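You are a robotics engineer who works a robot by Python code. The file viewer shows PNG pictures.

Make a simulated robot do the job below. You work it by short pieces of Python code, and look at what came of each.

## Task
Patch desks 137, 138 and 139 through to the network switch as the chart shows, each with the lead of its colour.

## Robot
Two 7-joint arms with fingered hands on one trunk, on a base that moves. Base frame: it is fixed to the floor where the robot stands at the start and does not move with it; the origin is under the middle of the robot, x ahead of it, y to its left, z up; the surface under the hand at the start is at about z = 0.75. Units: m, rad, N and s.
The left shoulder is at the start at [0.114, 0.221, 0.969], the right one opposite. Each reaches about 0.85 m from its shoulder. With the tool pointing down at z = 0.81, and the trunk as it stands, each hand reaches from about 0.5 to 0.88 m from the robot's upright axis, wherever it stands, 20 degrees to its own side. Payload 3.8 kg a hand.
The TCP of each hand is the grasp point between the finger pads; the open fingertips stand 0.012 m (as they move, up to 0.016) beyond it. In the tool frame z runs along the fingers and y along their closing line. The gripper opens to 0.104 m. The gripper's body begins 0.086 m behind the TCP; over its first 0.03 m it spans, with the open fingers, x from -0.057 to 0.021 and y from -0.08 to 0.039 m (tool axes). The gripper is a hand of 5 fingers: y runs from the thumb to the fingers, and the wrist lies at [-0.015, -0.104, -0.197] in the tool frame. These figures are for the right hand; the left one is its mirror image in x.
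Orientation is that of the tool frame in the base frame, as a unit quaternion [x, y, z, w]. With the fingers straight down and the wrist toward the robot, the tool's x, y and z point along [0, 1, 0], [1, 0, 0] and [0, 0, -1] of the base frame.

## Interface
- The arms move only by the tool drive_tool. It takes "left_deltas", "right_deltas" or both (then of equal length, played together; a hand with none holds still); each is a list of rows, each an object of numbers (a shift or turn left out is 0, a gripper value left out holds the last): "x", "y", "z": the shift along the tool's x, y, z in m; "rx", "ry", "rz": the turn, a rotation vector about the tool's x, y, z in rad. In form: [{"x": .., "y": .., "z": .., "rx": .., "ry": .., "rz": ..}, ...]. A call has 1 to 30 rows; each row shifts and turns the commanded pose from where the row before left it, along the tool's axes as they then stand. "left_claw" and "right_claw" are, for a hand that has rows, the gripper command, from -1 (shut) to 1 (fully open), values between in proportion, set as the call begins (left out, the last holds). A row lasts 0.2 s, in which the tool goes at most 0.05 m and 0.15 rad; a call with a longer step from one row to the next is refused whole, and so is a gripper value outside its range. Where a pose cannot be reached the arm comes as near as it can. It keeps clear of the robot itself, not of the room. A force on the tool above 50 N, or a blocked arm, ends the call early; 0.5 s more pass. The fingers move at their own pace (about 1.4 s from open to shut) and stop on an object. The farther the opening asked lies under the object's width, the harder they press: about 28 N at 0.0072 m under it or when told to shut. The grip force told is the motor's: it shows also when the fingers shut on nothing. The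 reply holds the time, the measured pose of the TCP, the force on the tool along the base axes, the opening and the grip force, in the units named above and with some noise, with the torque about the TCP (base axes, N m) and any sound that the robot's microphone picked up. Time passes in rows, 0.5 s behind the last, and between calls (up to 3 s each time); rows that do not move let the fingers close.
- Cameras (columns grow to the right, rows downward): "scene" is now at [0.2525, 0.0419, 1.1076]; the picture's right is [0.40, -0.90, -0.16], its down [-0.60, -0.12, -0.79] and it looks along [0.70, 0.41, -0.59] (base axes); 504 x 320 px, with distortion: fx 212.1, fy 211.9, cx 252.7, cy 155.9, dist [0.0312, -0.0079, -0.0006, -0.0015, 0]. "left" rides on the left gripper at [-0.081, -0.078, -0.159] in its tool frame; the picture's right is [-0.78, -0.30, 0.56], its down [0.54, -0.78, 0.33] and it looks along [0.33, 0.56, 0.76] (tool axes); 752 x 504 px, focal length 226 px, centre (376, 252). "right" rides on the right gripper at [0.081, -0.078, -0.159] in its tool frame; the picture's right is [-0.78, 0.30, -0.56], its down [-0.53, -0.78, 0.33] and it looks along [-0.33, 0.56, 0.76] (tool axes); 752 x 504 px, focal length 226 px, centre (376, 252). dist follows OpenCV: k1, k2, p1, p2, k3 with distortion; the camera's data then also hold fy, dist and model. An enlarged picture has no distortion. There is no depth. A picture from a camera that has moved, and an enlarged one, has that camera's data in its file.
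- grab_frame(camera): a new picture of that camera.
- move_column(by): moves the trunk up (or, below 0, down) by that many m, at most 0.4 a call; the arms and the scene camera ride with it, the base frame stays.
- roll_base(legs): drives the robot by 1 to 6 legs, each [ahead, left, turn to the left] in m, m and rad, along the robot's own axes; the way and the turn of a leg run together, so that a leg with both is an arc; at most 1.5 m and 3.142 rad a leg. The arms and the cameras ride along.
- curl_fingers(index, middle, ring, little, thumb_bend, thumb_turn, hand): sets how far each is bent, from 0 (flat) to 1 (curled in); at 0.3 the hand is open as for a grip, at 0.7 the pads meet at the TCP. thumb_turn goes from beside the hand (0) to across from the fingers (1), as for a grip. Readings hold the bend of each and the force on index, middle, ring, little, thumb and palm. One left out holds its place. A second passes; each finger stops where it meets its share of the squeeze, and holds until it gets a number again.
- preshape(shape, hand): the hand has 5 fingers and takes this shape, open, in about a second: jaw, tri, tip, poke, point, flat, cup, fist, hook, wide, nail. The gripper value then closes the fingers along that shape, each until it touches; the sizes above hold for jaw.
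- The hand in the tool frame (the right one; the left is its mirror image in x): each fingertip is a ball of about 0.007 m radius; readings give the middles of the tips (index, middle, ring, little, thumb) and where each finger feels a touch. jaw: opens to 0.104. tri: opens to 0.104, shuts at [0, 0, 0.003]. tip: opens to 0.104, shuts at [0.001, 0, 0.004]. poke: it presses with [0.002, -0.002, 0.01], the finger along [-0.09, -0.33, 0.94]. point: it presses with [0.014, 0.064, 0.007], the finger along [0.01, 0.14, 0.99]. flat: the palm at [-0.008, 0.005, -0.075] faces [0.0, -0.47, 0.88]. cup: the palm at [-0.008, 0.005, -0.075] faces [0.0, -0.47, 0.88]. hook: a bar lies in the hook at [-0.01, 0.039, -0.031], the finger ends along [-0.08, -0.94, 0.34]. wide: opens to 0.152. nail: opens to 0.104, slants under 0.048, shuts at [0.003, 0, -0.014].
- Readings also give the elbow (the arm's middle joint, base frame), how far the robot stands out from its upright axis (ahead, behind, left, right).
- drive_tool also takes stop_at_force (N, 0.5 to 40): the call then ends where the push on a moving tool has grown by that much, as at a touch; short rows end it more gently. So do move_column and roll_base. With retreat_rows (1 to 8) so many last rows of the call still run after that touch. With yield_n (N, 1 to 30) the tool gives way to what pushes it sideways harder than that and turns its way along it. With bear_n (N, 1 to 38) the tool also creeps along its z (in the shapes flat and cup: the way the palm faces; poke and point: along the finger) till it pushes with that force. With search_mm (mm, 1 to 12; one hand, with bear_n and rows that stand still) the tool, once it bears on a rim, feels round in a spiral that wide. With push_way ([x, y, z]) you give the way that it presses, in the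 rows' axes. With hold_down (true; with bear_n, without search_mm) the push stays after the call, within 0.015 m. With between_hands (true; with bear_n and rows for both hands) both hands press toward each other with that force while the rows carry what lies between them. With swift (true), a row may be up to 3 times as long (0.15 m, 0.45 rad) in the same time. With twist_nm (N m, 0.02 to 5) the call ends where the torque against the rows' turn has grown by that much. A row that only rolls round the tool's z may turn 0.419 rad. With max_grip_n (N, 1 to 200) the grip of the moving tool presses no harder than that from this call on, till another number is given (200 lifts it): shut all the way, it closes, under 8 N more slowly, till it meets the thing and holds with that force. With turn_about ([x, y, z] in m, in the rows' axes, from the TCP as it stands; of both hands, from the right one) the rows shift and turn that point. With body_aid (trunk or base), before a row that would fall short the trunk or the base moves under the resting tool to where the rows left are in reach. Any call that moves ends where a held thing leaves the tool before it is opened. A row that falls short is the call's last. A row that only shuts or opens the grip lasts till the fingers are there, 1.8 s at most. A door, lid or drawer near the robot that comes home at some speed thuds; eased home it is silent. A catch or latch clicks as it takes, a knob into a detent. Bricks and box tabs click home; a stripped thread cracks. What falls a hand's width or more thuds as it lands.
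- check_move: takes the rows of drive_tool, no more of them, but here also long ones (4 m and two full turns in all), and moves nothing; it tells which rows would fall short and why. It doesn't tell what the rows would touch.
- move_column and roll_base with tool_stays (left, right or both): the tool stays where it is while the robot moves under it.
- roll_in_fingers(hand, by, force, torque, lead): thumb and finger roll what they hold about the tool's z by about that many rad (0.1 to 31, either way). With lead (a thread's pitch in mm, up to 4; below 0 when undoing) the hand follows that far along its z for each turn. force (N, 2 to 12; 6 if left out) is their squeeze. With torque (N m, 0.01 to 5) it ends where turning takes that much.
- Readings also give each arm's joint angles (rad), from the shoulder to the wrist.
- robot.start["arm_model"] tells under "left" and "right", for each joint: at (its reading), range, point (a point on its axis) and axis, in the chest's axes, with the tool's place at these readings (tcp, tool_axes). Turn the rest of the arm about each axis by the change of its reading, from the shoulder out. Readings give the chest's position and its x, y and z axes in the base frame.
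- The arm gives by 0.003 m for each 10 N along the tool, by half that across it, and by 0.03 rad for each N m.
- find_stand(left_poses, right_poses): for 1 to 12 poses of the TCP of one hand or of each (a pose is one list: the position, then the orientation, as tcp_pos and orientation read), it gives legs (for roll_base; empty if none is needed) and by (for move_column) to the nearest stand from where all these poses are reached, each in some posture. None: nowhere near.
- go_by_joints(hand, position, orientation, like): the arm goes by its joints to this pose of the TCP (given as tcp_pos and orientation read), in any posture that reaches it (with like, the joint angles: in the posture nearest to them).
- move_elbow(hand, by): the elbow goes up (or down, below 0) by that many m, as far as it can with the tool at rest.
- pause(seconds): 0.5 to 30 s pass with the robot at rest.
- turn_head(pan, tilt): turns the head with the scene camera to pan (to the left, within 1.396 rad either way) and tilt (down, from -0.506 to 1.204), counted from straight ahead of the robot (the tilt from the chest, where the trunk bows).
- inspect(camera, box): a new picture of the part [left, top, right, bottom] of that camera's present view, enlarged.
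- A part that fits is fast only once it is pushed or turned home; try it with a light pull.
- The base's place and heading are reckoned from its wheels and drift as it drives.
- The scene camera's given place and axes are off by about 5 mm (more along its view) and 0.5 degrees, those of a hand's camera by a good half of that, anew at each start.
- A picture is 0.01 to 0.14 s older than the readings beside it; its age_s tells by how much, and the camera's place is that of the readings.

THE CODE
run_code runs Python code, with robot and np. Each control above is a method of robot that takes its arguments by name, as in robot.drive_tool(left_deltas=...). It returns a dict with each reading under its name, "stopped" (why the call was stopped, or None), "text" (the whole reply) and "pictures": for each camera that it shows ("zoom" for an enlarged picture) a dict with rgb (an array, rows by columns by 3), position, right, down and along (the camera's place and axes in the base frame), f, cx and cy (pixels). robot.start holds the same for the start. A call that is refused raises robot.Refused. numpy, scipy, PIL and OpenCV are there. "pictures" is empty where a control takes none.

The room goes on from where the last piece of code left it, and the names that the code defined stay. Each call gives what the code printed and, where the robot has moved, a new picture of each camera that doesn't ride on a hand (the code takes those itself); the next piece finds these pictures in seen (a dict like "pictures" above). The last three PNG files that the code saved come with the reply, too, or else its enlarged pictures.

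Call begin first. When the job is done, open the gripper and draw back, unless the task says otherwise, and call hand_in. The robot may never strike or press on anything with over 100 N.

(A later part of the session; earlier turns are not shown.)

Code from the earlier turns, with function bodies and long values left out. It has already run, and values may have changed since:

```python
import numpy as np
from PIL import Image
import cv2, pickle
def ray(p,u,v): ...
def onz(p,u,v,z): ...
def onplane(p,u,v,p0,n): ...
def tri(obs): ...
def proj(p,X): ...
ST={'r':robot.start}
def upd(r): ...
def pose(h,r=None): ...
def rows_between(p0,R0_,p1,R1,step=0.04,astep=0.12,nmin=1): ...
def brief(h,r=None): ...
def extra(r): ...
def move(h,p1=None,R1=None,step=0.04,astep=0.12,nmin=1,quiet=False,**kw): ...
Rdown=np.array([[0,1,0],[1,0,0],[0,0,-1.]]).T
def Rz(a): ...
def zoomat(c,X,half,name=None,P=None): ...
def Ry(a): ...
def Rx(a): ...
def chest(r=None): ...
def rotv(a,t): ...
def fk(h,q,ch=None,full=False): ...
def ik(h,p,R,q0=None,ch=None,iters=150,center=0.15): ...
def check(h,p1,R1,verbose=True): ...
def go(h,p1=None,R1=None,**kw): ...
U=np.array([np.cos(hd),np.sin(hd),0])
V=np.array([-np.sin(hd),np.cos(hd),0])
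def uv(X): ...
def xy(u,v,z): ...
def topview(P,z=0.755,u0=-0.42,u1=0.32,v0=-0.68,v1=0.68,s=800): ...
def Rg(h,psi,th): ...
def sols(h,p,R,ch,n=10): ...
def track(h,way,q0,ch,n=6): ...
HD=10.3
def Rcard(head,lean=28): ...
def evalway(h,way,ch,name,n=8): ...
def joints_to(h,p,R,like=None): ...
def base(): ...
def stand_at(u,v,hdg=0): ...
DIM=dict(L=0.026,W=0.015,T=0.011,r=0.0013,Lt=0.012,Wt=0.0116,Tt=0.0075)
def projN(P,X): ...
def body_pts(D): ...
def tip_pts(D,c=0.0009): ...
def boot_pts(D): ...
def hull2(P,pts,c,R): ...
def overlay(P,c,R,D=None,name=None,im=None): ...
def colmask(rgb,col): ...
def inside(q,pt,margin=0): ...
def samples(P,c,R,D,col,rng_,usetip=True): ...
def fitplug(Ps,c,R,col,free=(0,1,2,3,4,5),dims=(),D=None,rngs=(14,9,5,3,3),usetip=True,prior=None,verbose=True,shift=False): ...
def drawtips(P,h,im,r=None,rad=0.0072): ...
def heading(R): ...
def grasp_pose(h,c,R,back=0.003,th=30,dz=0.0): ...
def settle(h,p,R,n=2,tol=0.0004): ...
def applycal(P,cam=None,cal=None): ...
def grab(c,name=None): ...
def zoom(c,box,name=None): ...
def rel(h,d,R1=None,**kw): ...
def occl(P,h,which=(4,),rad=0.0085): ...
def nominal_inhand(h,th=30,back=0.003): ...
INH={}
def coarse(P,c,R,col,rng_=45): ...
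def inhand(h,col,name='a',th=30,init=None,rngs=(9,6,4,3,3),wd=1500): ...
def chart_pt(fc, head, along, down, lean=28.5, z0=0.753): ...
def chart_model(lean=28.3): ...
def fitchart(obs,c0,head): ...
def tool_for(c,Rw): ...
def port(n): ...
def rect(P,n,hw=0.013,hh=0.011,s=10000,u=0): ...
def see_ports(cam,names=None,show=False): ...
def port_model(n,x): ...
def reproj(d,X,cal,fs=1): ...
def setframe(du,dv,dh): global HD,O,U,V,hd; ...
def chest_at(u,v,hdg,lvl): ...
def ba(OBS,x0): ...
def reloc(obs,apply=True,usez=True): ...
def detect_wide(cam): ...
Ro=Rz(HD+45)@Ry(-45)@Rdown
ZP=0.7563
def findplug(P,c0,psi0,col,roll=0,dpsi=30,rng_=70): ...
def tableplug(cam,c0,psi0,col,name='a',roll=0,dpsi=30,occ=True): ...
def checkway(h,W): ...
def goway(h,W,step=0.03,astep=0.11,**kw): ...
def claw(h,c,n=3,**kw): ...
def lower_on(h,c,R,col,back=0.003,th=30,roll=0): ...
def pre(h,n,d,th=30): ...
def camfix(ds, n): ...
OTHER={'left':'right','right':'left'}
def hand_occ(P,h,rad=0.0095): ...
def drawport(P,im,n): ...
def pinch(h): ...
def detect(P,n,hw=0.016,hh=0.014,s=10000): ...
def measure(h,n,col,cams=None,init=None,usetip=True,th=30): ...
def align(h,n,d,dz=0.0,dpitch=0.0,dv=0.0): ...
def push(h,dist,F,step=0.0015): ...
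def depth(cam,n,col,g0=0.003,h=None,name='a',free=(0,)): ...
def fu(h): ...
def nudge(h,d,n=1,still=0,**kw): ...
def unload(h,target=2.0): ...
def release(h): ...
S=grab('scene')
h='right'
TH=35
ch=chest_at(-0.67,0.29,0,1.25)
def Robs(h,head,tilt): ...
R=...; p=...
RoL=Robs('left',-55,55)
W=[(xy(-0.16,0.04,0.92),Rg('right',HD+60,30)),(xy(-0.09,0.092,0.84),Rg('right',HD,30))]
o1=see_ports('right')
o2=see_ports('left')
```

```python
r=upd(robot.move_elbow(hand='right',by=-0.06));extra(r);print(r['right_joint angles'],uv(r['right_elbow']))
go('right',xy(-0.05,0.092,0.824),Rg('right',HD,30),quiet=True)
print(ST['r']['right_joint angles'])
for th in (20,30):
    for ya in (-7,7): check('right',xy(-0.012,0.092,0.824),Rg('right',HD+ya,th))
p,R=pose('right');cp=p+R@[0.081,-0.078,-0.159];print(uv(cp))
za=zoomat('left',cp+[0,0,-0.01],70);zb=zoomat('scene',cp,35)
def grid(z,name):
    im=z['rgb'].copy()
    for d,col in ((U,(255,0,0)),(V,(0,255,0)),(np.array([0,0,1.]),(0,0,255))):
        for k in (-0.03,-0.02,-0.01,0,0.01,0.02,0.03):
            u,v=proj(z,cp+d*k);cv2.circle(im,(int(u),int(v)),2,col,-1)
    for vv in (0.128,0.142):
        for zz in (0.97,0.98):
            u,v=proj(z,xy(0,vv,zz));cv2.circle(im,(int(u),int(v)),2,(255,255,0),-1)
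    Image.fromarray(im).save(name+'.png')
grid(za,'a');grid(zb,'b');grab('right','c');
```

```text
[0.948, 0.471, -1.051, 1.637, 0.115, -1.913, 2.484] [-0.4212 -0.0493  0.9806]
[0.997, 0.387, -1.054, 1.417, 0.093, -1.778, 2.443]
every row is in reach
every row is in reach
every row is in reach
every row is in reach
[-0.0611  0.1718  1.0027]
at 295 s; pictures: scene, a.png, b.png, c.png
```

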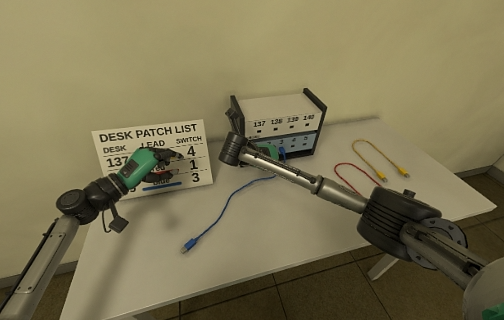

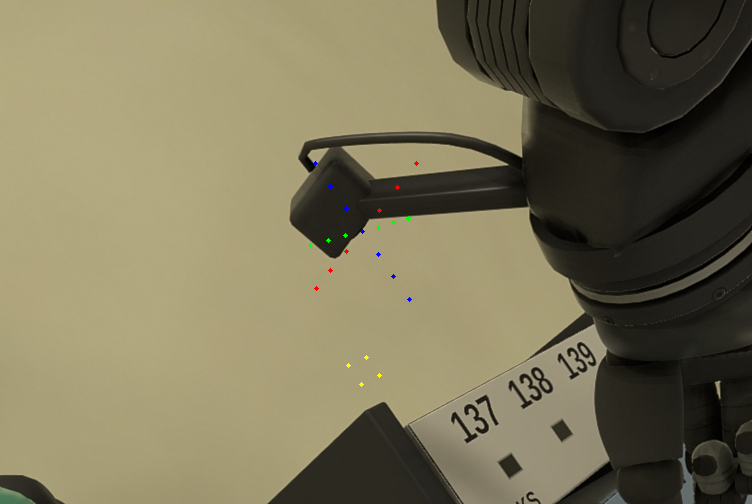

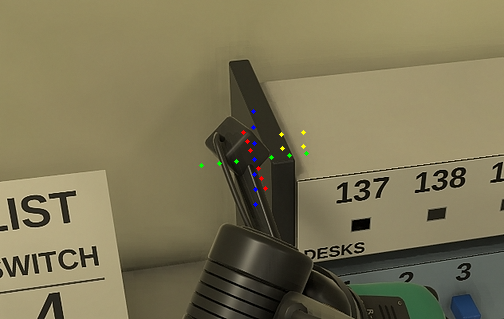

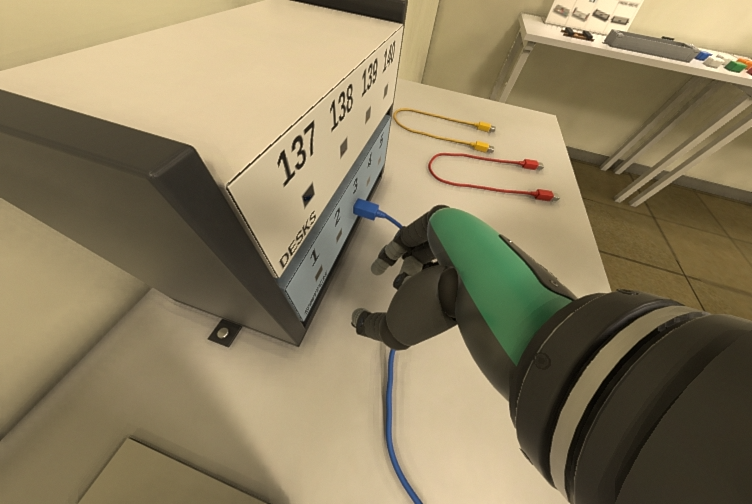

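```python
goway('right',[(xy(-0.13,0.05,0.90),Rg('right',HD+45,30)),(xy(-0.15,0.0,1.0),Rg('right',HD+100,20))])
goway('left',[(xy(-0.09,0.34,1.0),Robs('left',-55,45))])
stand_at(-0.67,-0.02)
upd(robot.turn_head(pan=0.0,tilt=0.6))
TH=35
W=[(xy(-0.2,-0.23,0.9),Rg('right',HD+150,30)),(xy(-0.235,-0.21,0.82),Rg('right',HD+188,TH))]
if checkway('right',W): goway('right',W)
upd(robot.pause(seconds=0.5))
o2=see_ports('left');o1=see_ports('right');reloc([o1,o2])
c,R,z=tableplug('right',xy(-0.268,-0.212,ZP),HD+188,'red')
```

```text
right t 298.3 at [-0.1501  0.0006  0.9987] err mm [-0.2  0.6 -1.3] deg 0.49 F [0.3, 0.1, 0.1] g 0.2 q [1.049, 1.304, -0.756, 1.852, 1.574, -1.063, 0.382]
left t 299.7 at [-0.091   0.3401  0.9989] err mm [-1.  -0.1 -1.1] deg 0.14 F [0.7, 0.0, 0.5] g 0.1 q [0.654, 0.66, -0.456, 1.817, 1.524, -0.648, -0.623]
base [0.0719 0.1786 0.185 ] [-0.6674 -0.0135  0.    ] None
9 every row is in reach
right t 306.7 at [-0.2348 -0.2103  0.8213] err mm [ 0.2 -0.2  1.3] deg 0.47 F [0.5, -1.1, 0.2] g 0.0 q [1.075, 0.609, -1.016, 1.103, 1.848, -1.833, -1.07]
reloc du,dv mm [-1.    3.54] dh deg -0.18 dz 0.35 rms 0.87 n [5, 8]
fit n [122] mad px 0.67 c [-0.2705 -0.2132  0.7563] ypr [-168.2    0.     0. ] {}
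at 307 s; pictures: scene, a.png
```

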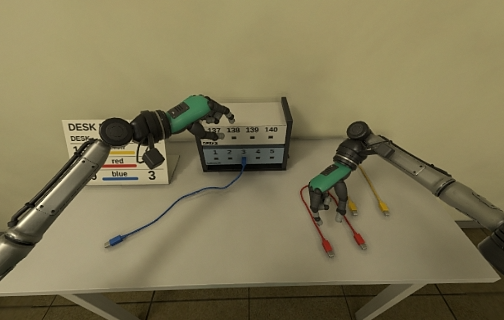

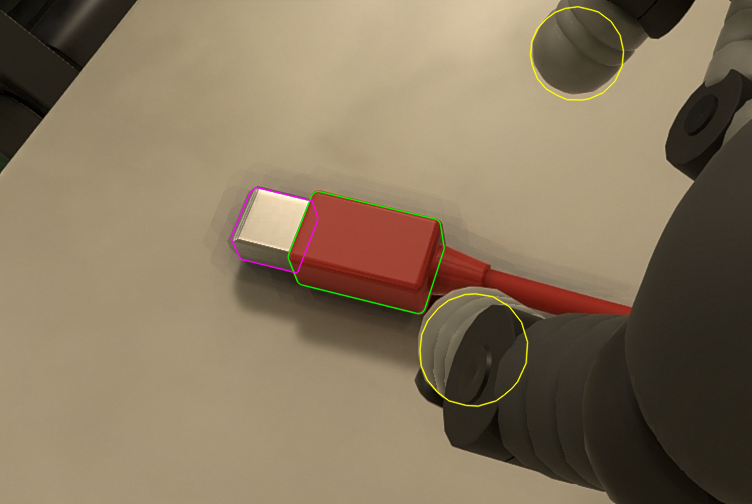

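```python
cR,RR=lower_on('right',c,R,'red',back=0.004,th=TH)
p,R=pose('right')
WR=[(p+[0,0,0.03],R),(xy(-0.25,-0.17,0.81),Rg('right',HD+135,TH)),(xy(-0.18,-0.17,0.83),Rg('right',HD+70,TH))]
checkway('right',WR)
```

```text
fit n [143] mad px 0.52 c [-0.2707 -0.214   0.7563] ypr [-168.7    0.     0. ] {}
   >> right joints allow a turn about the tool's z of: [4.014, -0.524]
   >> stopped in row 7 (right hand): the force on the tool changed by as much as was asked; the commanded pose now lies on the row's line, as far along as the tool got
right t 311.3 p [0.503  0.0676 0.7615] F [-1.1, 0.2, 0.8] M [-0.07, 0.0, -0.01] w 0.0347 g 0.0 stop: stopped in row 7 (right hand): the force on the tool changed by as much as was asked; the commanded pose now lies on the row's line, as far along as the tool got
   err mm [-0.2619  0.1851  3.4149] deg 0.43
pinch [-0.267  -0.213   0.7587] offset in plug frame [-3.8 -0.3  2.4] [0.0, 0.1, 0.1, 0.0, 1.4, 0.1]
12 every row is in reach
at 311 s; pictures: scene, a.png, b.png
```

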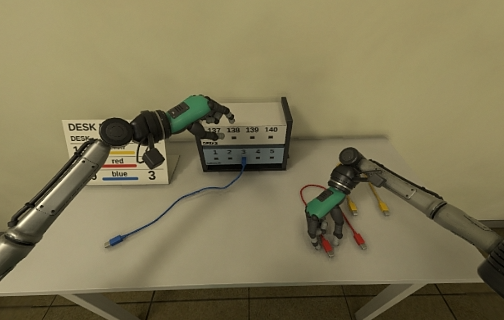

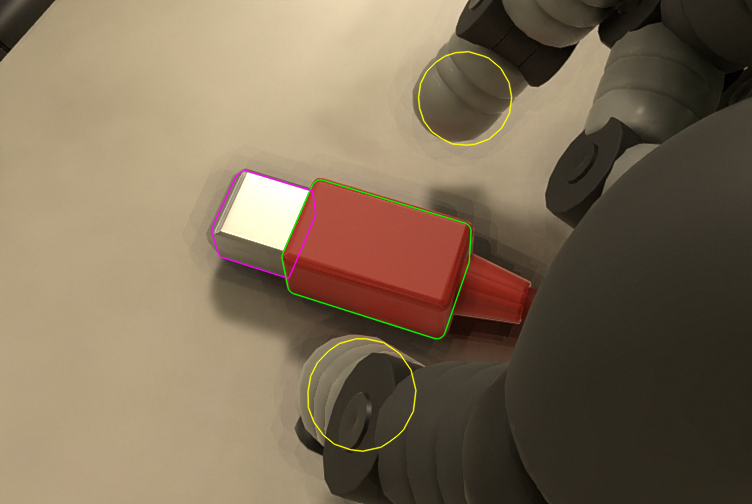

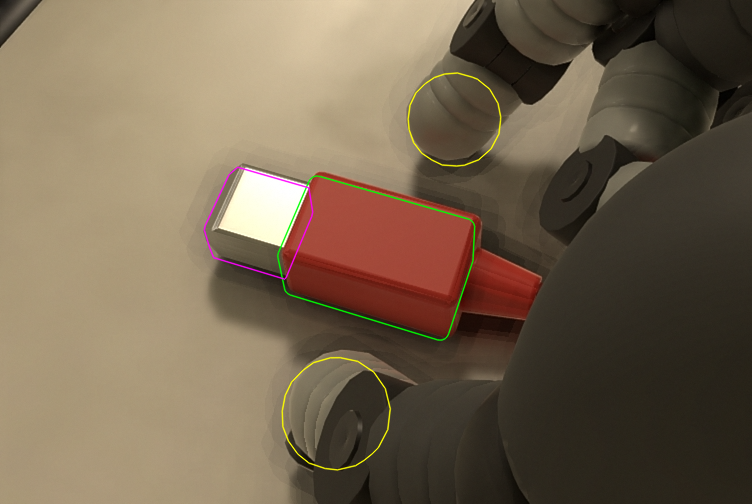

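```python
def wayrows(h,W,step=0.035,astep=0.13):
    rows=[];a,b=pose(h)
    for q,Q in W: rows+=rows_between(a,b,np.array(q,float),Q,step,astep);a,b=np.array(q,float),Q
    return rows
def goboth(Wl,Wr):
    l,r_=wayrows('left',Wl),wayrows('right',Wr);n=max(len(l),len(r_));l+=[{}]*(n-len(l));r_+=[{}]*(n-len(r_))
    t=robot.check_move(left_deltas=l,right_deltas=r_)['text']
    if not t.startswith('every row'): print(t);raise RuntimeError('reach')
    r=upd(robot.drive_tool(left_deltas=l,right_deltas=r_))
    if r['stopped'] or 'out of reach' in r['text']: extra(r)
    for h in ('left','right'): print(h,r['time'],uv(pose(h)[0]),r[h+'_joint angles'],r[h+'_width'],r[h+'_gripper_force'])
pinch('right')
goway('right',WR)
assert ST['r']['right_width']>0.007
Sa=grab('scene','c')
stand_at(-0.67,0.28)
assert ST['r']['right_width']>0.007
goboth([(xy(-0.06,0.335,0.875),RoL)],[(xy(-0.12,0.10,0.83),Rg('right',HD+20,TH)),pre('right','1',0.04,TH)])
print(uv(ST['r']['right_elbow']))
o1=see_ports('right');o2=see_ports('left');reloc([o1,o2])
e,ypr=measure('right','1','red',th=TH)
```

```text
grip 28.3 0.0142 [24.3, 0.0, 0.0, 0.0, 24.2, 0.0]
right t 319.3 at [-0.18   -0.1695  0.8322] err mm [-0.1  0.4  2.2] deg 0.38 F [-0.1, 0.1, 0.2] g 28.0 q [0.382, 1.009, -0.675, 2.169, 0.393, -0.895, 1.59]
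base [0.0119 0.468  0.185 ] [-0.6687  0.2764  0.    ] None
left 324.6 [-0.0614  0.3325  0.8745] [0.469, 0.333, -0.279, 1.41, 1.925, -0.747, -1.482] 0.0291 0.0
right 324.6 [-0.0698  0.0895  0.824 ] [0.675, 0.248, -0.696, 1.557, -0.337, -1.754, 2.26] 0.0131 27.8
[-0.455  -0.0047  0.9196]
reloc du,dv mm [2.01 1.04] dh deg 0.33 dz -0.32 rms 0.51 n [8, 6]
   right ['137', '138', '139', '140', '1', '2', '4', '5'] [-1.2 -1.3  0.3 -4.6  1.7  2.4]
   left ['137', '138', '139', '140', '1', '2'] [ 0.5 -0.6 -0.2  0.  -0.8 -0.6]
fit n [110, 39] mad px 0.48 c [-0.0647  0.0883  0.8179] ypr [ 0.9 -1.3  3.7] {}
  TIP rel port (u,v,z) mm [-39.82  -3.32   0.92] ypr [ 0.9 -1.3  3.7] pinch in plug [-4.1  0.3  4.6]
at 325 s; pictures: scene, c.png, a.png, b.png
```

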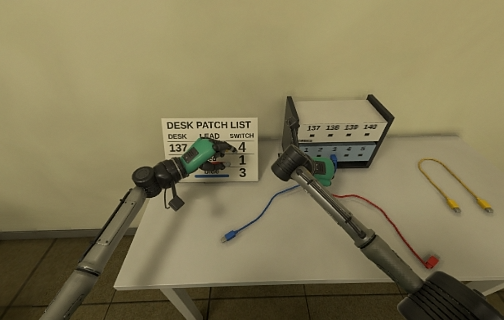

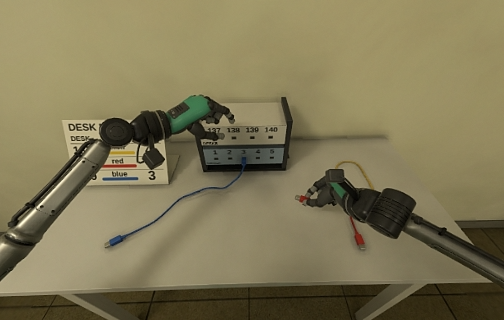

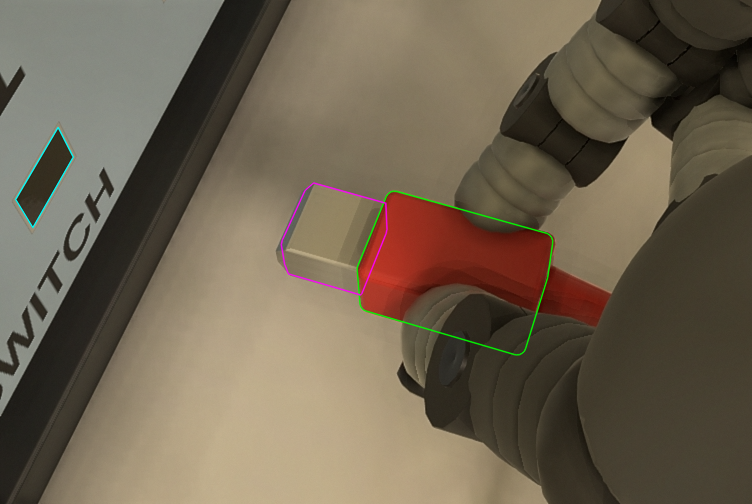

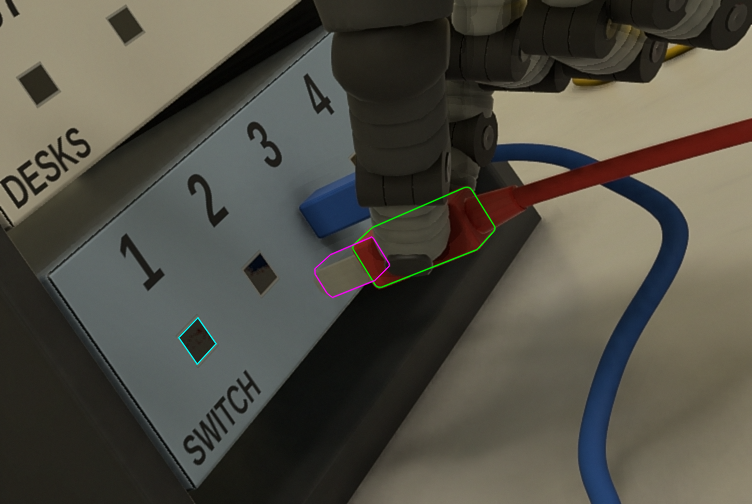

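```python
align('right','1',0.006)
e,ypr=measure('right','1','red',th=TH)
if max(abs(e[1]),abs(e[2]))>0.0006 or np.abs(ypr).max()>2:
    align('right','1',0.004)
    e,ypr=measure('right','1','red',th=TH)
```

```text
right ['137', '138', '139', '140', '1', '2', '4', '5'] [-0.5 -1.8  0.8 -4.   2.4  2.4]
   left ['137', '138'] [ 0.1 -0.4 -0.   0.9  0.2 -0.2]
fit n [104, 27] mad px 0.26 c [-0.0297  0.0921  0.8181] ypr [-8.8 -4.   1. ] {}
  TIP rel port (u,v,z) mm [-5.17 -3.69  2.25] ypr [-8.8 -4.   1. ] pinch in plug [-3.5  0.4  3.9]
   right ['137', '138', '139', '140', '1', '2', '4', '5'] [-0.8 -1.2  1.1 -5.8  2.6  2.4]
   left ['137', '138'] [ 0.2 -0.4 -0.   1.   0.2 -0.2]
fit n [107, 40] mad px 0.46 c [-0.0293  0.0923  0.818 ] ypr [ 1.6  0.3 -0.6] {}
  TIP rel port (u,v,z) mm [-4.38  0.97  0.25] ypr [ 1.6  0.3 -0.6] pinch in plug [-4.6  1.1  4.2]
at 328 s; pictures: scene, a.png, b.png
```

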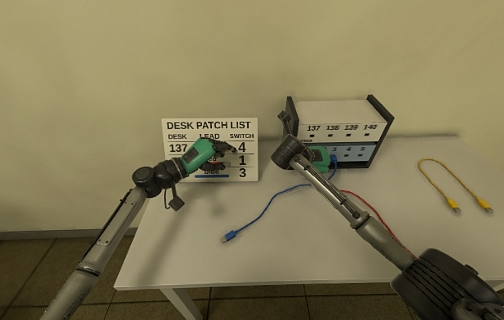

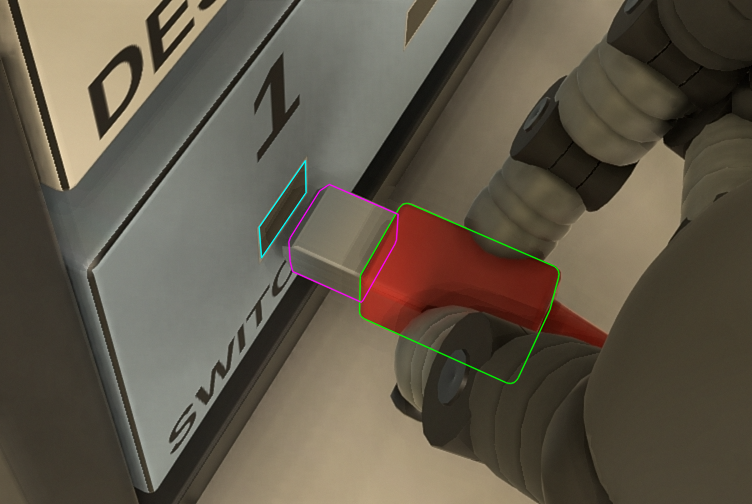

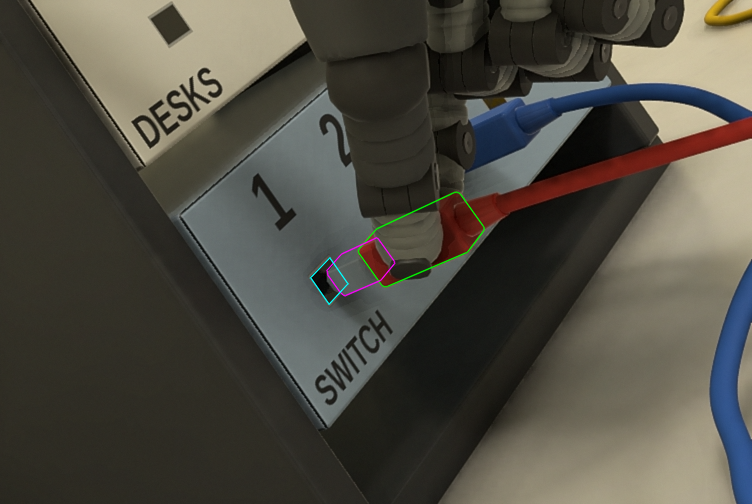

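```python
def feed(h,n,col,e,F=4.5,dz=-0.0002):
    nudge(h,-V*e[1]+np.array([0,0,-e[2]+dz])+U*0.001)
    r=push(h,-e[0]-0.001+0.0065,F)
    return depth(OTHER[h],n,col,g0=0.007,h=h,free=(0,2,4))
g=feed('right','1','red',e)
z=zoomat('right',port('1')-U*0.012,42,'b')
```

```text
>> right joints allow a turn about the tool's z of: [1.571, -6.283]
   >> stopped in row 7 (right hand): the force on the tool changed by as much as was asked; the commanded pose now lies on the row's line, as far along as the tool got
  t 330.7 moved (u,v,z) mm [ 6.5  0.9 -2.4] F(u,v,z) [-4.1 -0.2 -0.3] g 27.8 w 0.0125 [0.0018, 0.0099, 0.0027] [-0.0044, -0.0119, 0.002]
fit n [8] mad px 0.03 c [-0.0202  0.092   0.8054] ypr [ -0.  -78.1   0. ] {}
  ports ['137', '1'] body front rel port mm [-17.54   0.     0.2 ]
at 331 s; pictures: scene, a.png, b.png
```

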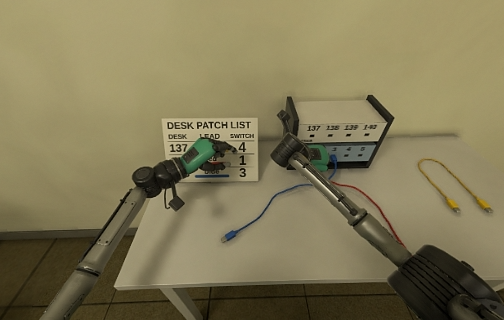

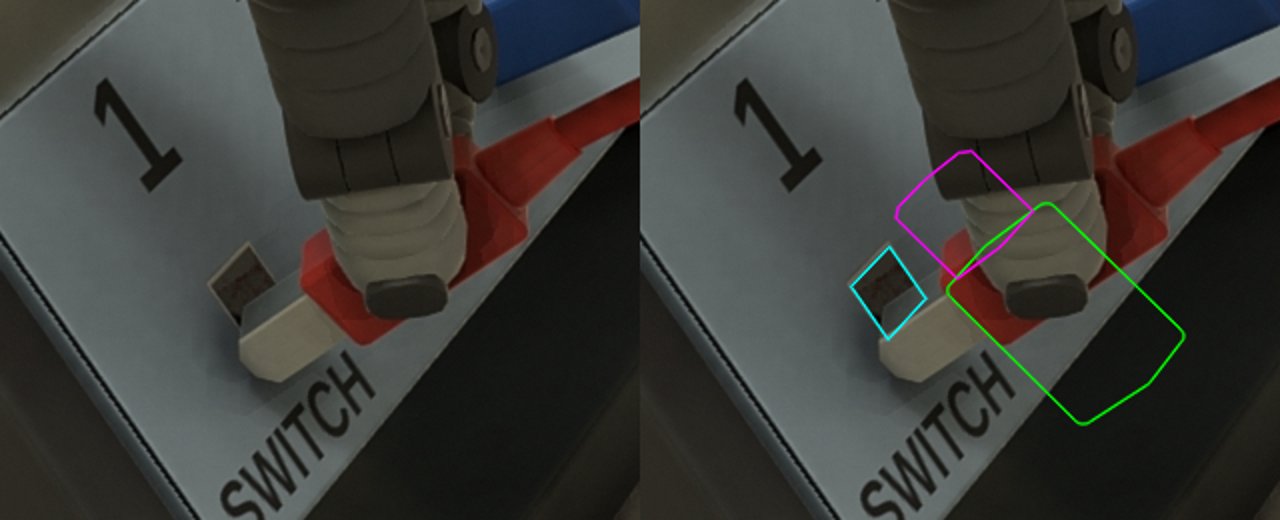

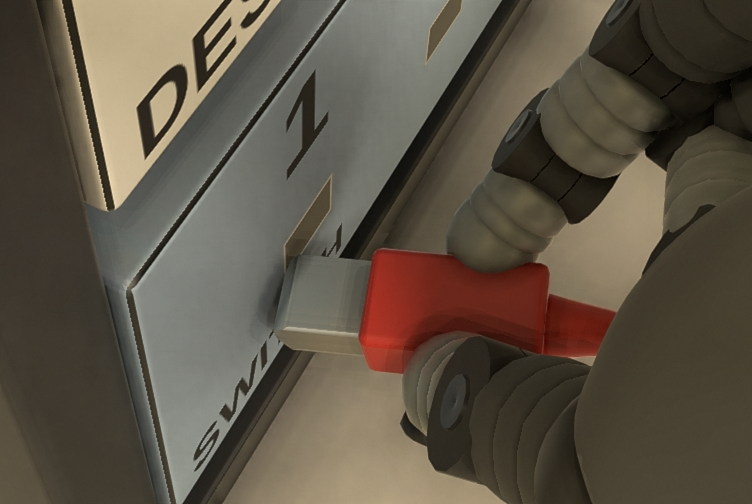

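```python
nudge('right',-U*0.014+np.array([0,0,0.002]),3)
print(ST['r']['right_fingertips'],ST['r']['right_finger forces'],ST['r']['right_width'])
p,R=pose('right');c0,R0_=INH['right']
z=hand_occ(zoomat('right',p+R@c0,42),'right');best=None
for ya in range(-10,35,5):
    Rp=Rz(ya)@R@R0_;c=coarse(z,p+R@c0,Rp,'red',40)
    q,_=hull2(z,body_pts(DIM),c,Rp);t=np.zeros(z['_occ'].shape,np.uint8);cv2.fillConvexPoly(t,np.round(q).astype(np.int32),1)
    m=colmask(z['rgb'],'red')*2-1;m[z['_occ']]=0;sc=(m*t).sum()
    if best is None or sc>best[0]: best=(sc,ya,c,Rp)
print(best[:2]);INH['right']=(R.T@(best[2]-p),R.T@best[3])
e,ypr=measure('right','1','red',th=TH)
```

```text
[[0.0006, 0.0088, 0.0019], [-0.0081, -0.003, -0.0588], [-0.0248, -0.0047, -0.0645], [-0.0373, -0.0061, -0.0698], [0.0191, -0.0036, -0.002]] [26.9, 0.0, 0.0, 0.0, 26.8, 0.0] 0.0118
(np.float64(245.75355028720986), -5)
   right ['137', '138', '139', '140', '1', '2', '4', '5'] [-0.5 -1.   1.3 -4.   1.3  2.1]
   left ['137', '138', '1'] [-0.2  0.2  0.1 -0.5 -0.8  1.5]
fit n [29, 22] mad px 0.27 c [-0.027   0.0854  0.8227] ypr [ 35.1 -19.3  -9.3] {}
  TIP rel port (u,v,z) mm [-7.79  6.95 13.34] ypr [ 35.1 -19.3  -9.3] pinch in plug [1.8 5.2 7.6]
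at 332 s; pictures: scene, a.png, b.png
```

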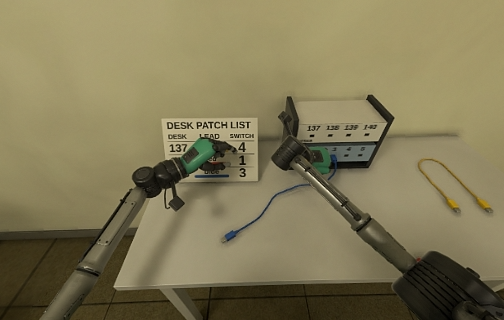

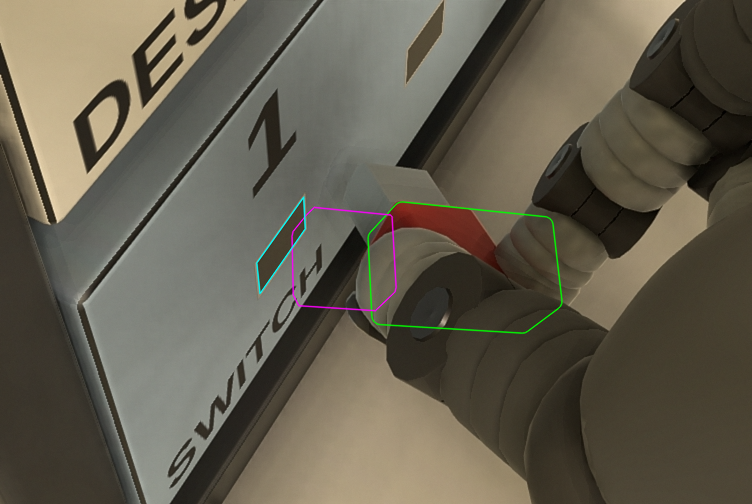

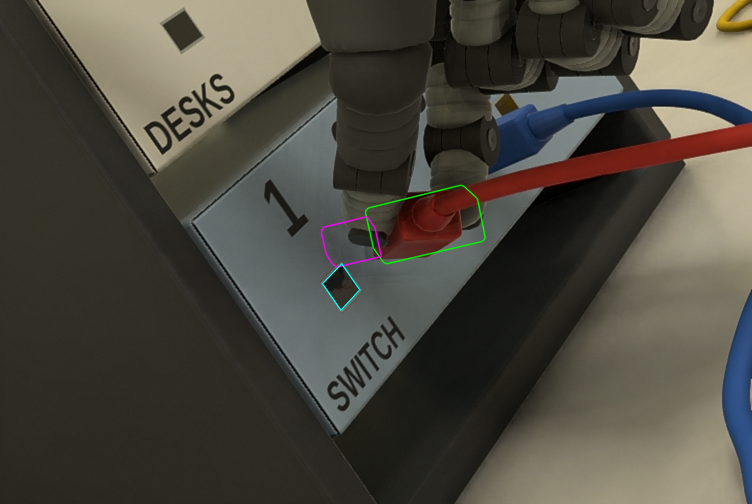

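```python
S=grab('scene');print('red B about',uv(onz(S,431,262,ZP)))
Image.fromarray(topview(S,z=0.756)).save('a.png');grab('right','b');grab('left','c');
```

```text
red B about [-0.313  -0.1566  0.7563]
at 332 s; pictures: a.png, b.png, c.png
```

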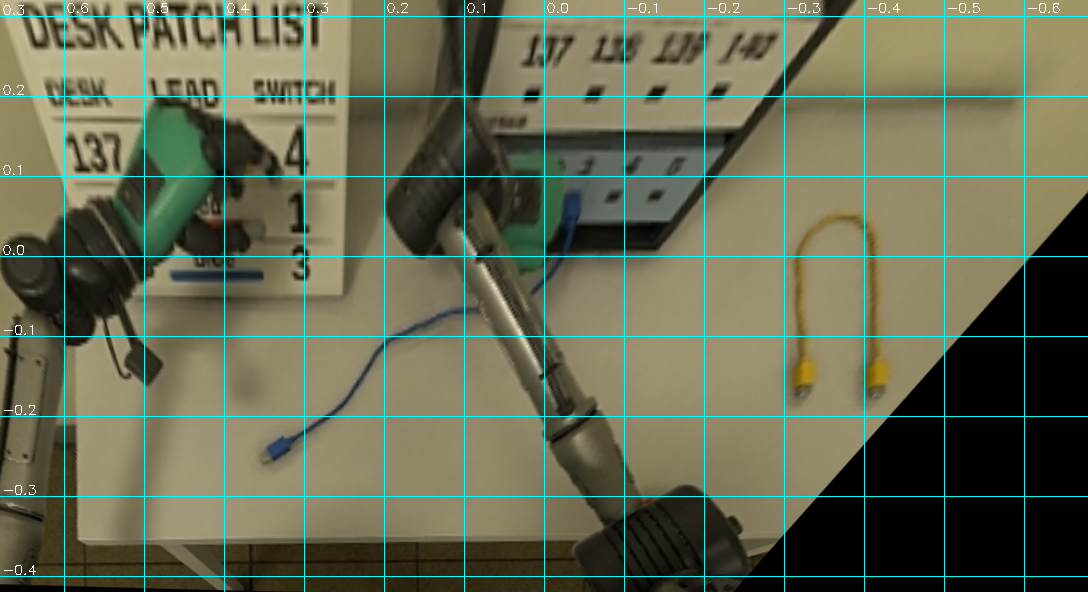

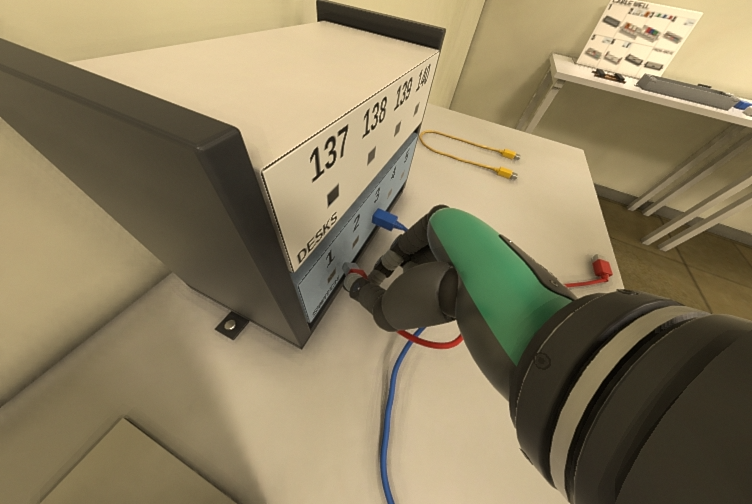

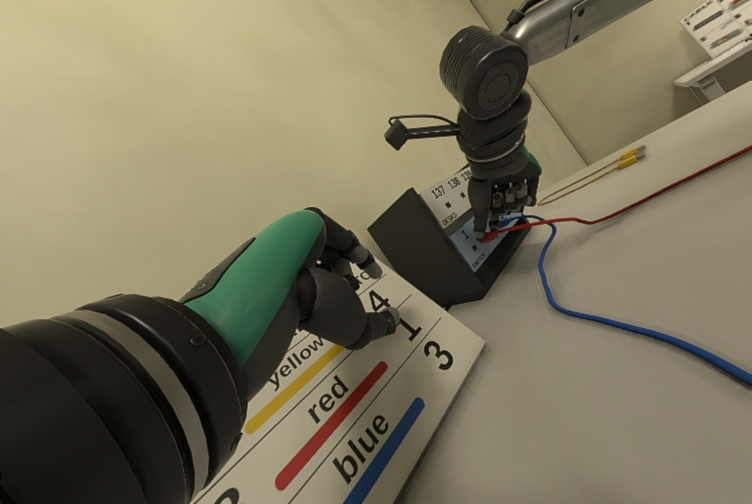

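```python
p,R=pose('right')
W=[(p-U*0.05,R),(xy(-0.165,0.15,0.80),Rg('right',HD+85,30)),(xy(-0.165,0.15,0.775),Rg('right',HD+85,30))]
if checkway('right',W):
    goway('right',W,step=0.025)
    print(ST['r']['right_fingertips'],ST['r']['right_finger forces'],ST['r']['right_width'])
    p,R=pose('right');z=zoomat('right',p,50,'a')
    r=claw('right',-1,8,max_grip_n=8);extra(r);print(r['right_fingertips'],r['right_finger forces'],r['right_width'],r['right_gripper_force'])
    z=zoomat('right',p,50,'b');z=zoomat('left',p,50,'c')
```

```text
9 every row is in reach
right t 336.6 at [-0.167  0.148  0.775] err mm [-1.6 -2.3  0. ] deg 0.75 F [0.3, 0.1, 0.3] g 28.2 q [0.524, 0.89, -0.815, 1.908, 0.627, -0.752, 1.126]
[[0.0006, 0.0088, 0.0019], [-0.0081, -0.003, -0.0588], [-0.0248, -0.0047, -0.0645], [-0.0373, -0.0061, -0.0698], [0.0203, -0.0038, -0.0023]] [29.1, 0.1, 0.1, 0.0, 28.9, 0.0] 0.0116
   >> right joints allow a turn about the tool's z of: [2.443, -0.349]
[[-0.0001, 0.0131, 0.0059], [-0.0081, -0.003, -0.0588], [-0.0248, -0.0047, -0.0645], [-0.0373, -0.0061, -0.0698], [0.0088, -0.0094, 0.0021]] [7.3, 0.0, 0.0, 0.0, 7.2, 0.0] 0.009 8.1
at 338 s; pictures: scene, a.png, b.png, c.png
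```

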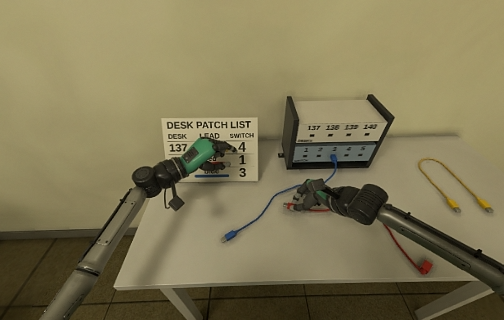

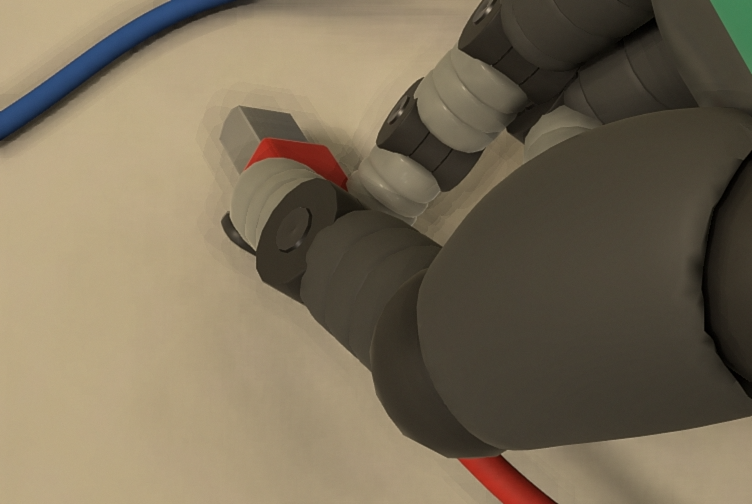

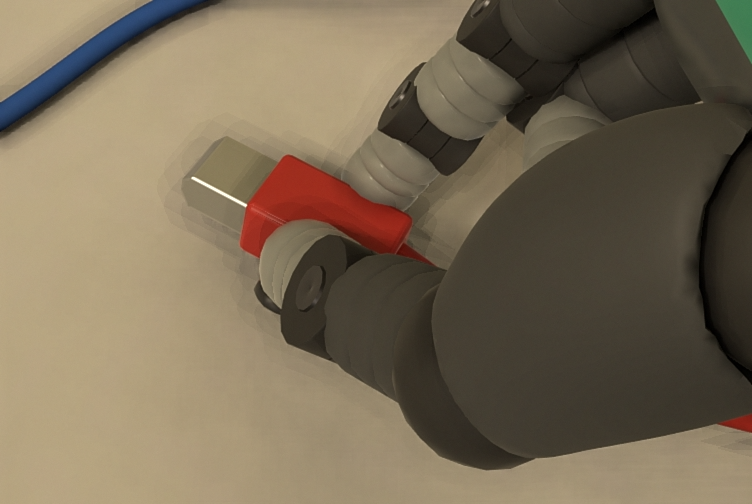

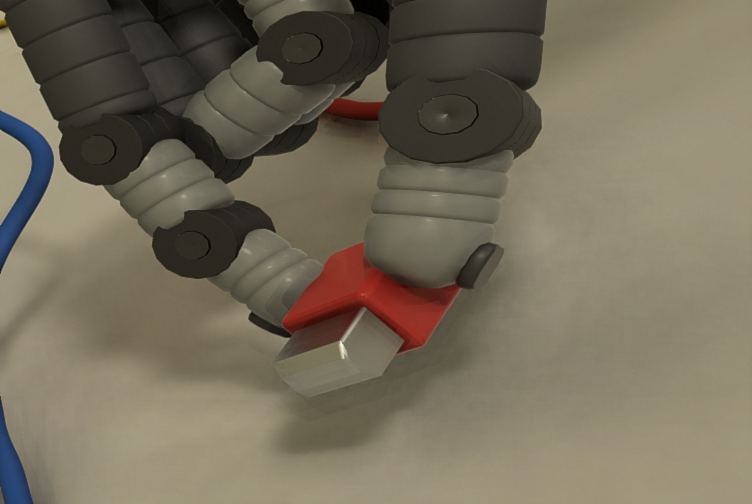

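```python
r=rel('right',[0,0,-0.018],step=0.0015,stop_at_force=1.8,quiet=True)
claw('right',-0.55,3);claw('right',-0.33,2)
p,R=pose('right');move('right',p+[0,0,0.04],R,step=0.012,quiet=True)
go('right',xy(-0.17,0.115,0.82),Rg('right',HD+80,TH),quiet=True)
z=zoomat('right',xy(-0.16,0.155,ZP),50,'a');z=zoomat('left',xy(-0.16,0.155,ZP),42,'b')
```

```text
>> right joints allow a turn about the tool's z of: [2.443, -0.349]
   >> stopped in row 12 (right hand): the force on the tool changed by as much as was asked; the commanded pose now lies on the row's line, as far along as the tool got
right t 341.2 p [0.5305 0.4409 0.7625] F [-0.1, -0.5, 1.3] M [0.0, 0.01, -0.01] w 0.0084 g 7.6 stop: stopped in row 12 (right hand): the force on the tool changed by as much as was asked; the commanded pose now lies on the row's line, as far along as the tool got
   err mm [0.2 0.8 5. ] deg 0.0
at 346 s; pictures: scene, a.png, b.png
```

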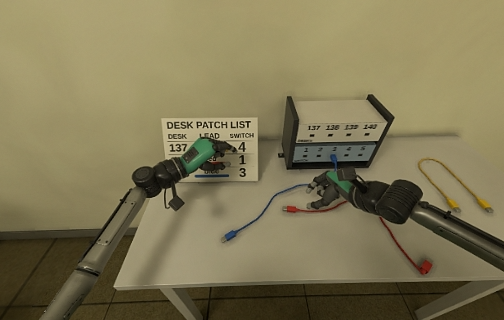

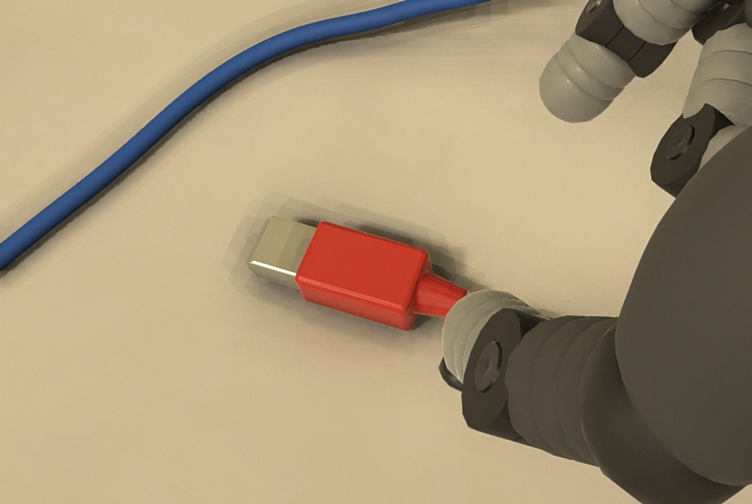

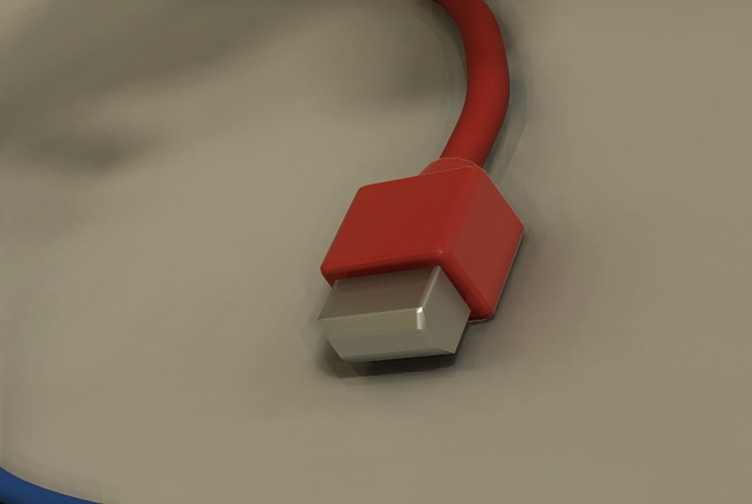

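```python
def pinch(h,g=13):
    claw(h,-0.6,2);r=claw(h,-1,6,max_grip_n=g);print('grip',r[h+'_gripper_force'],r[h+'_width'],r[h+'_finger forces'],r[h+'_fingertips'][0],r[h+'_fingertips'][4]);INH.pop(h,None)
def advance(h,n,e,ypr,d,rot=False,dz=0.0):
    if rot: align(h,n,d,dz)
    else: nudge(h,U*(-d-e[0])-V*e[1]+np.array([0,0,dz-e[2]]),max(2,int(abs(d+e[0])/0.003)))
def approach(h,n,col,e,ypr,ds=(0.015,0.009,0.0045,0.0015),th=35,cams=None):
    for i,d in enumerate(ds):
        big=np.abs(ypr).max()
        advance(h,n,e,ypr,d,rot=(d>0.012 and big>1.5) or (d>0.004 and big>3.5))
        e,ypr=measure(h,n,col,th=th,cams=cams)
        if np.abs(ypr).max()>15: print('odd');break
    return e,ypr
c,R,z=tableplug('right',xy(-0.16,0.155,ZP),HD+80,'red')
cR,RR=lower_on('right',c,R,'red',back=0.003,th=TH)
p,R=pose('right')
WR=[(p+[0,0,0.035],R),(xy(-0.13,0.12,0.825),Rg('right',HD+35,TH)),pre('right','1',0.05,TH),pre('right','1',0.025,TH)]
checkway('right',WR+[pre('right','1',-0.014,TH)])
```

```text
fit n [118] mad px 0.26 c [-0.1655  0.1572  0.7563] ypr [81.3  0.   0. ] {}
fit n [134] mad px 0.6 c [-0.1634  0.1567  0.7563] ypr [81.6  0.   0. ] {}
   >> right joints allow a turn about the tool's z of: [2.443, -0.349]
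   >> stopped in row 9 (right hand): the force on the tool changed by as much as was asked; the commanded pose now lies on the row's line, as far along as the tool got
right t 350.3 p [0.5328 0.4431 0.7623] F [0.2, 0.8, 1.4] M [0.01, -0.03, -0.03] w 0.0355 g 0.0 stop: stopped in row 9 (right hand): the force on the tool changed by as much as was asked; the commanded pose now lies on the row's line, as far along as the tool got
   err mm [ 0.0673 -1.5125  4.2149] deg 0.24
pinch [-0.1641  0.1522  0.7595] offset in plug frame [-4.5  0.   3.2] [0.9, 0.0, 0.0, 0.0, 0.4, 0.0]
12 every row is in reach
at 350 s; pictures: scene, a.png, b.png
```

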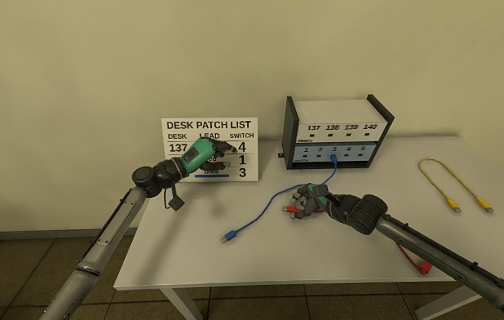

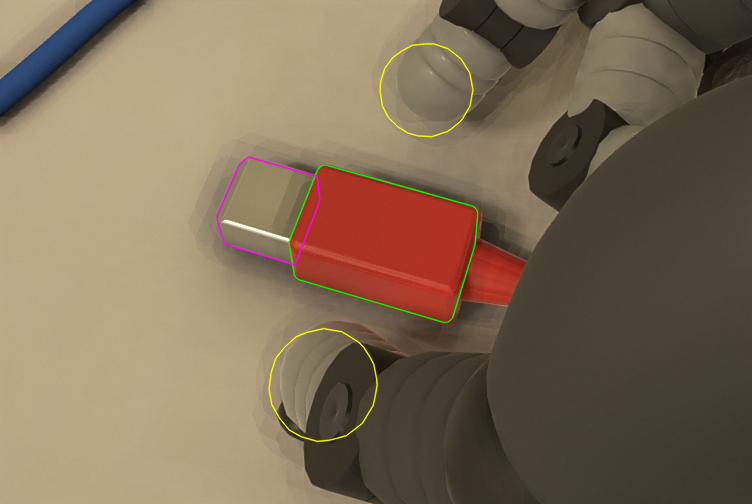

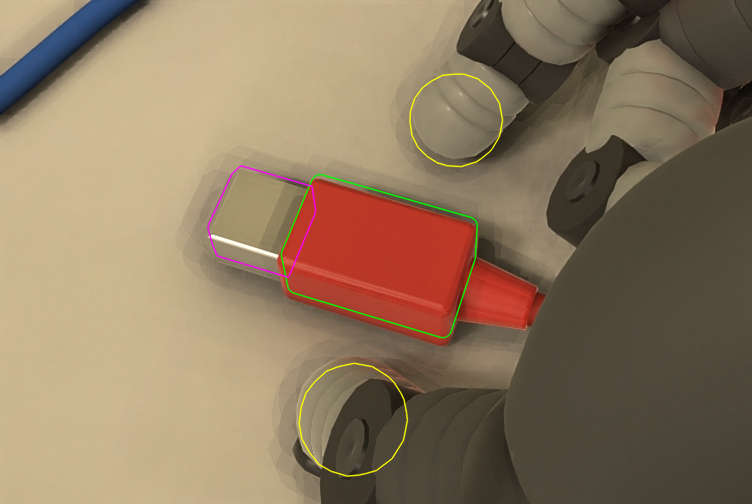

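```python
pinch('right',13)
goway('right',WR)
assert ST['r']['right_width']>0.007
e,ypr=measure('right','1','red',th=TH)
e,ypr=approach('right','1','red',e,ypr)
print(ST['r']['right_finger forces'],ST['r']['right_fingertips'])
```

```text
grip 12.9 0.0145 [10.0, 0.1, 0.0, 0.1, 10.0, 0.0] [0.0016, 0.0108, 0.0031] [-0.0001, -0.0133, 0.0023]
right t 356.6 at [-0.054   0.0923  0.8244] err mm [0.6 1.  0.7] deg 0.42 F [1.0, -0.5, 0.4] g 12.8 q [0.682, 0.161, -0.625, 1.47, -0.421, -1.707, 2.197]
   right ['137', '138', '139', '140', '1', '2', '4', '5'] [-0.2 -1.7  1.3 -5.   2.7  3. ]
   left ['137', '138', '139', '1', '2'] [-0.   0.2  0.2 -1.3 -1.3  1.8]
fit n [113, 46] mad px 0.26 c [-0.0462  0.093   0.8182] ypr [ 3.5 -0.8  1. ] {}
  TIP rel port (u,v,z) mm [-21.37   2.48   0.9 ] ypr [ 3.5 -0.8  1. ] pinch in plug [-5.3  1.   5.2]
   right ['137', '138', '139', '140', '1', '2', '4', '5'] [-0.6 -0.9  2.4 -5.8  3.6  3.7]
   left ['137', '138', '1'] [-0.2  0.3  0.1 -0.7 -0.9  1.5]
fit n [114, 40] mad px 0.28 c [-0.0401  0.0915  0.8185] ypr [-0.3 -0.5  0.2] {}
  TIP rel port (u,v,z) mm [-15.15  -0.63   1.1 ] ypr [-0.3 -0.5  0.2] pinch in plug [-5.3  0.2  4.6]
   right ['137', '138', '139', '140', '1', '2', '4', '5'] [-0.2 -1.5  0.6 -4.4  3.   4.2]
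   left ['137', '138', '1'] [-0.2  0.2  0.1 -0.7 -0.9  1.5]
fit n [119, 37] mad px 0.27 c [-0.0341  0.0923  0.8163] ypr [-0.1 -0.8 -1.1] {}
  TIP rel port (u,v,z) mm [-9.25  0.3  -0.9 ] ypr [-0.1 -0.8 -1.1] pinch in plug [-4.8  0.7  5.3]
   right ['137', '138', '139', '140', '1', '2', '4', '5'] [-0.3 -1.5  1.9 -4.4  2.   2.5]
   left ['137', '138'] [-0.1  0.2  0.1 -1.1 -0.6  0.4]
fit n [110, 37] mad px 0.24 c [-0.0289  0.0923  0.8178] ypr [ 0.5 -0.7  0.7] {}
  TIP rel port (u,v,z) mm [-3.98  0.5   0.44] ypr [ 0.5 -0.7  0.7] pinch in plug [-5.7  0.6  4.3]
   right ['137', '138', '139', '140', '1', '2', '4', '5'] [ 0.1 -1.2  1.1 -4.5  3.   3.8]
   left ['137', '138'] [-0.1  0.2  0.1 -1.1 -0.6  0.4]
fit n [102, 39] mad px 0.32 c [-0.0269  0.0917  0.8169] ypr [ 0.3 -0.4  1.1] {}
  TIP rel port (u,v,z) mm [-2.01 -0.19 -0.56] ypr [ 0.3 -0.4  1.1] pinch in plug [-5.6 -0.   3.9]
[10.9, 0.0, 0.0, 0.1, 10.9, 0.0] [[0.0016, 0.0108, 0.0031], [-0.0092, -0.0016, -0.0591], [-0.0242, -0.004, -0.0663], [-0.0371, -0.0056, -0.0707], [0.0015, -0.0131, 0.0018]]
at 359 s; pictures: scene, a.png, b.png
```

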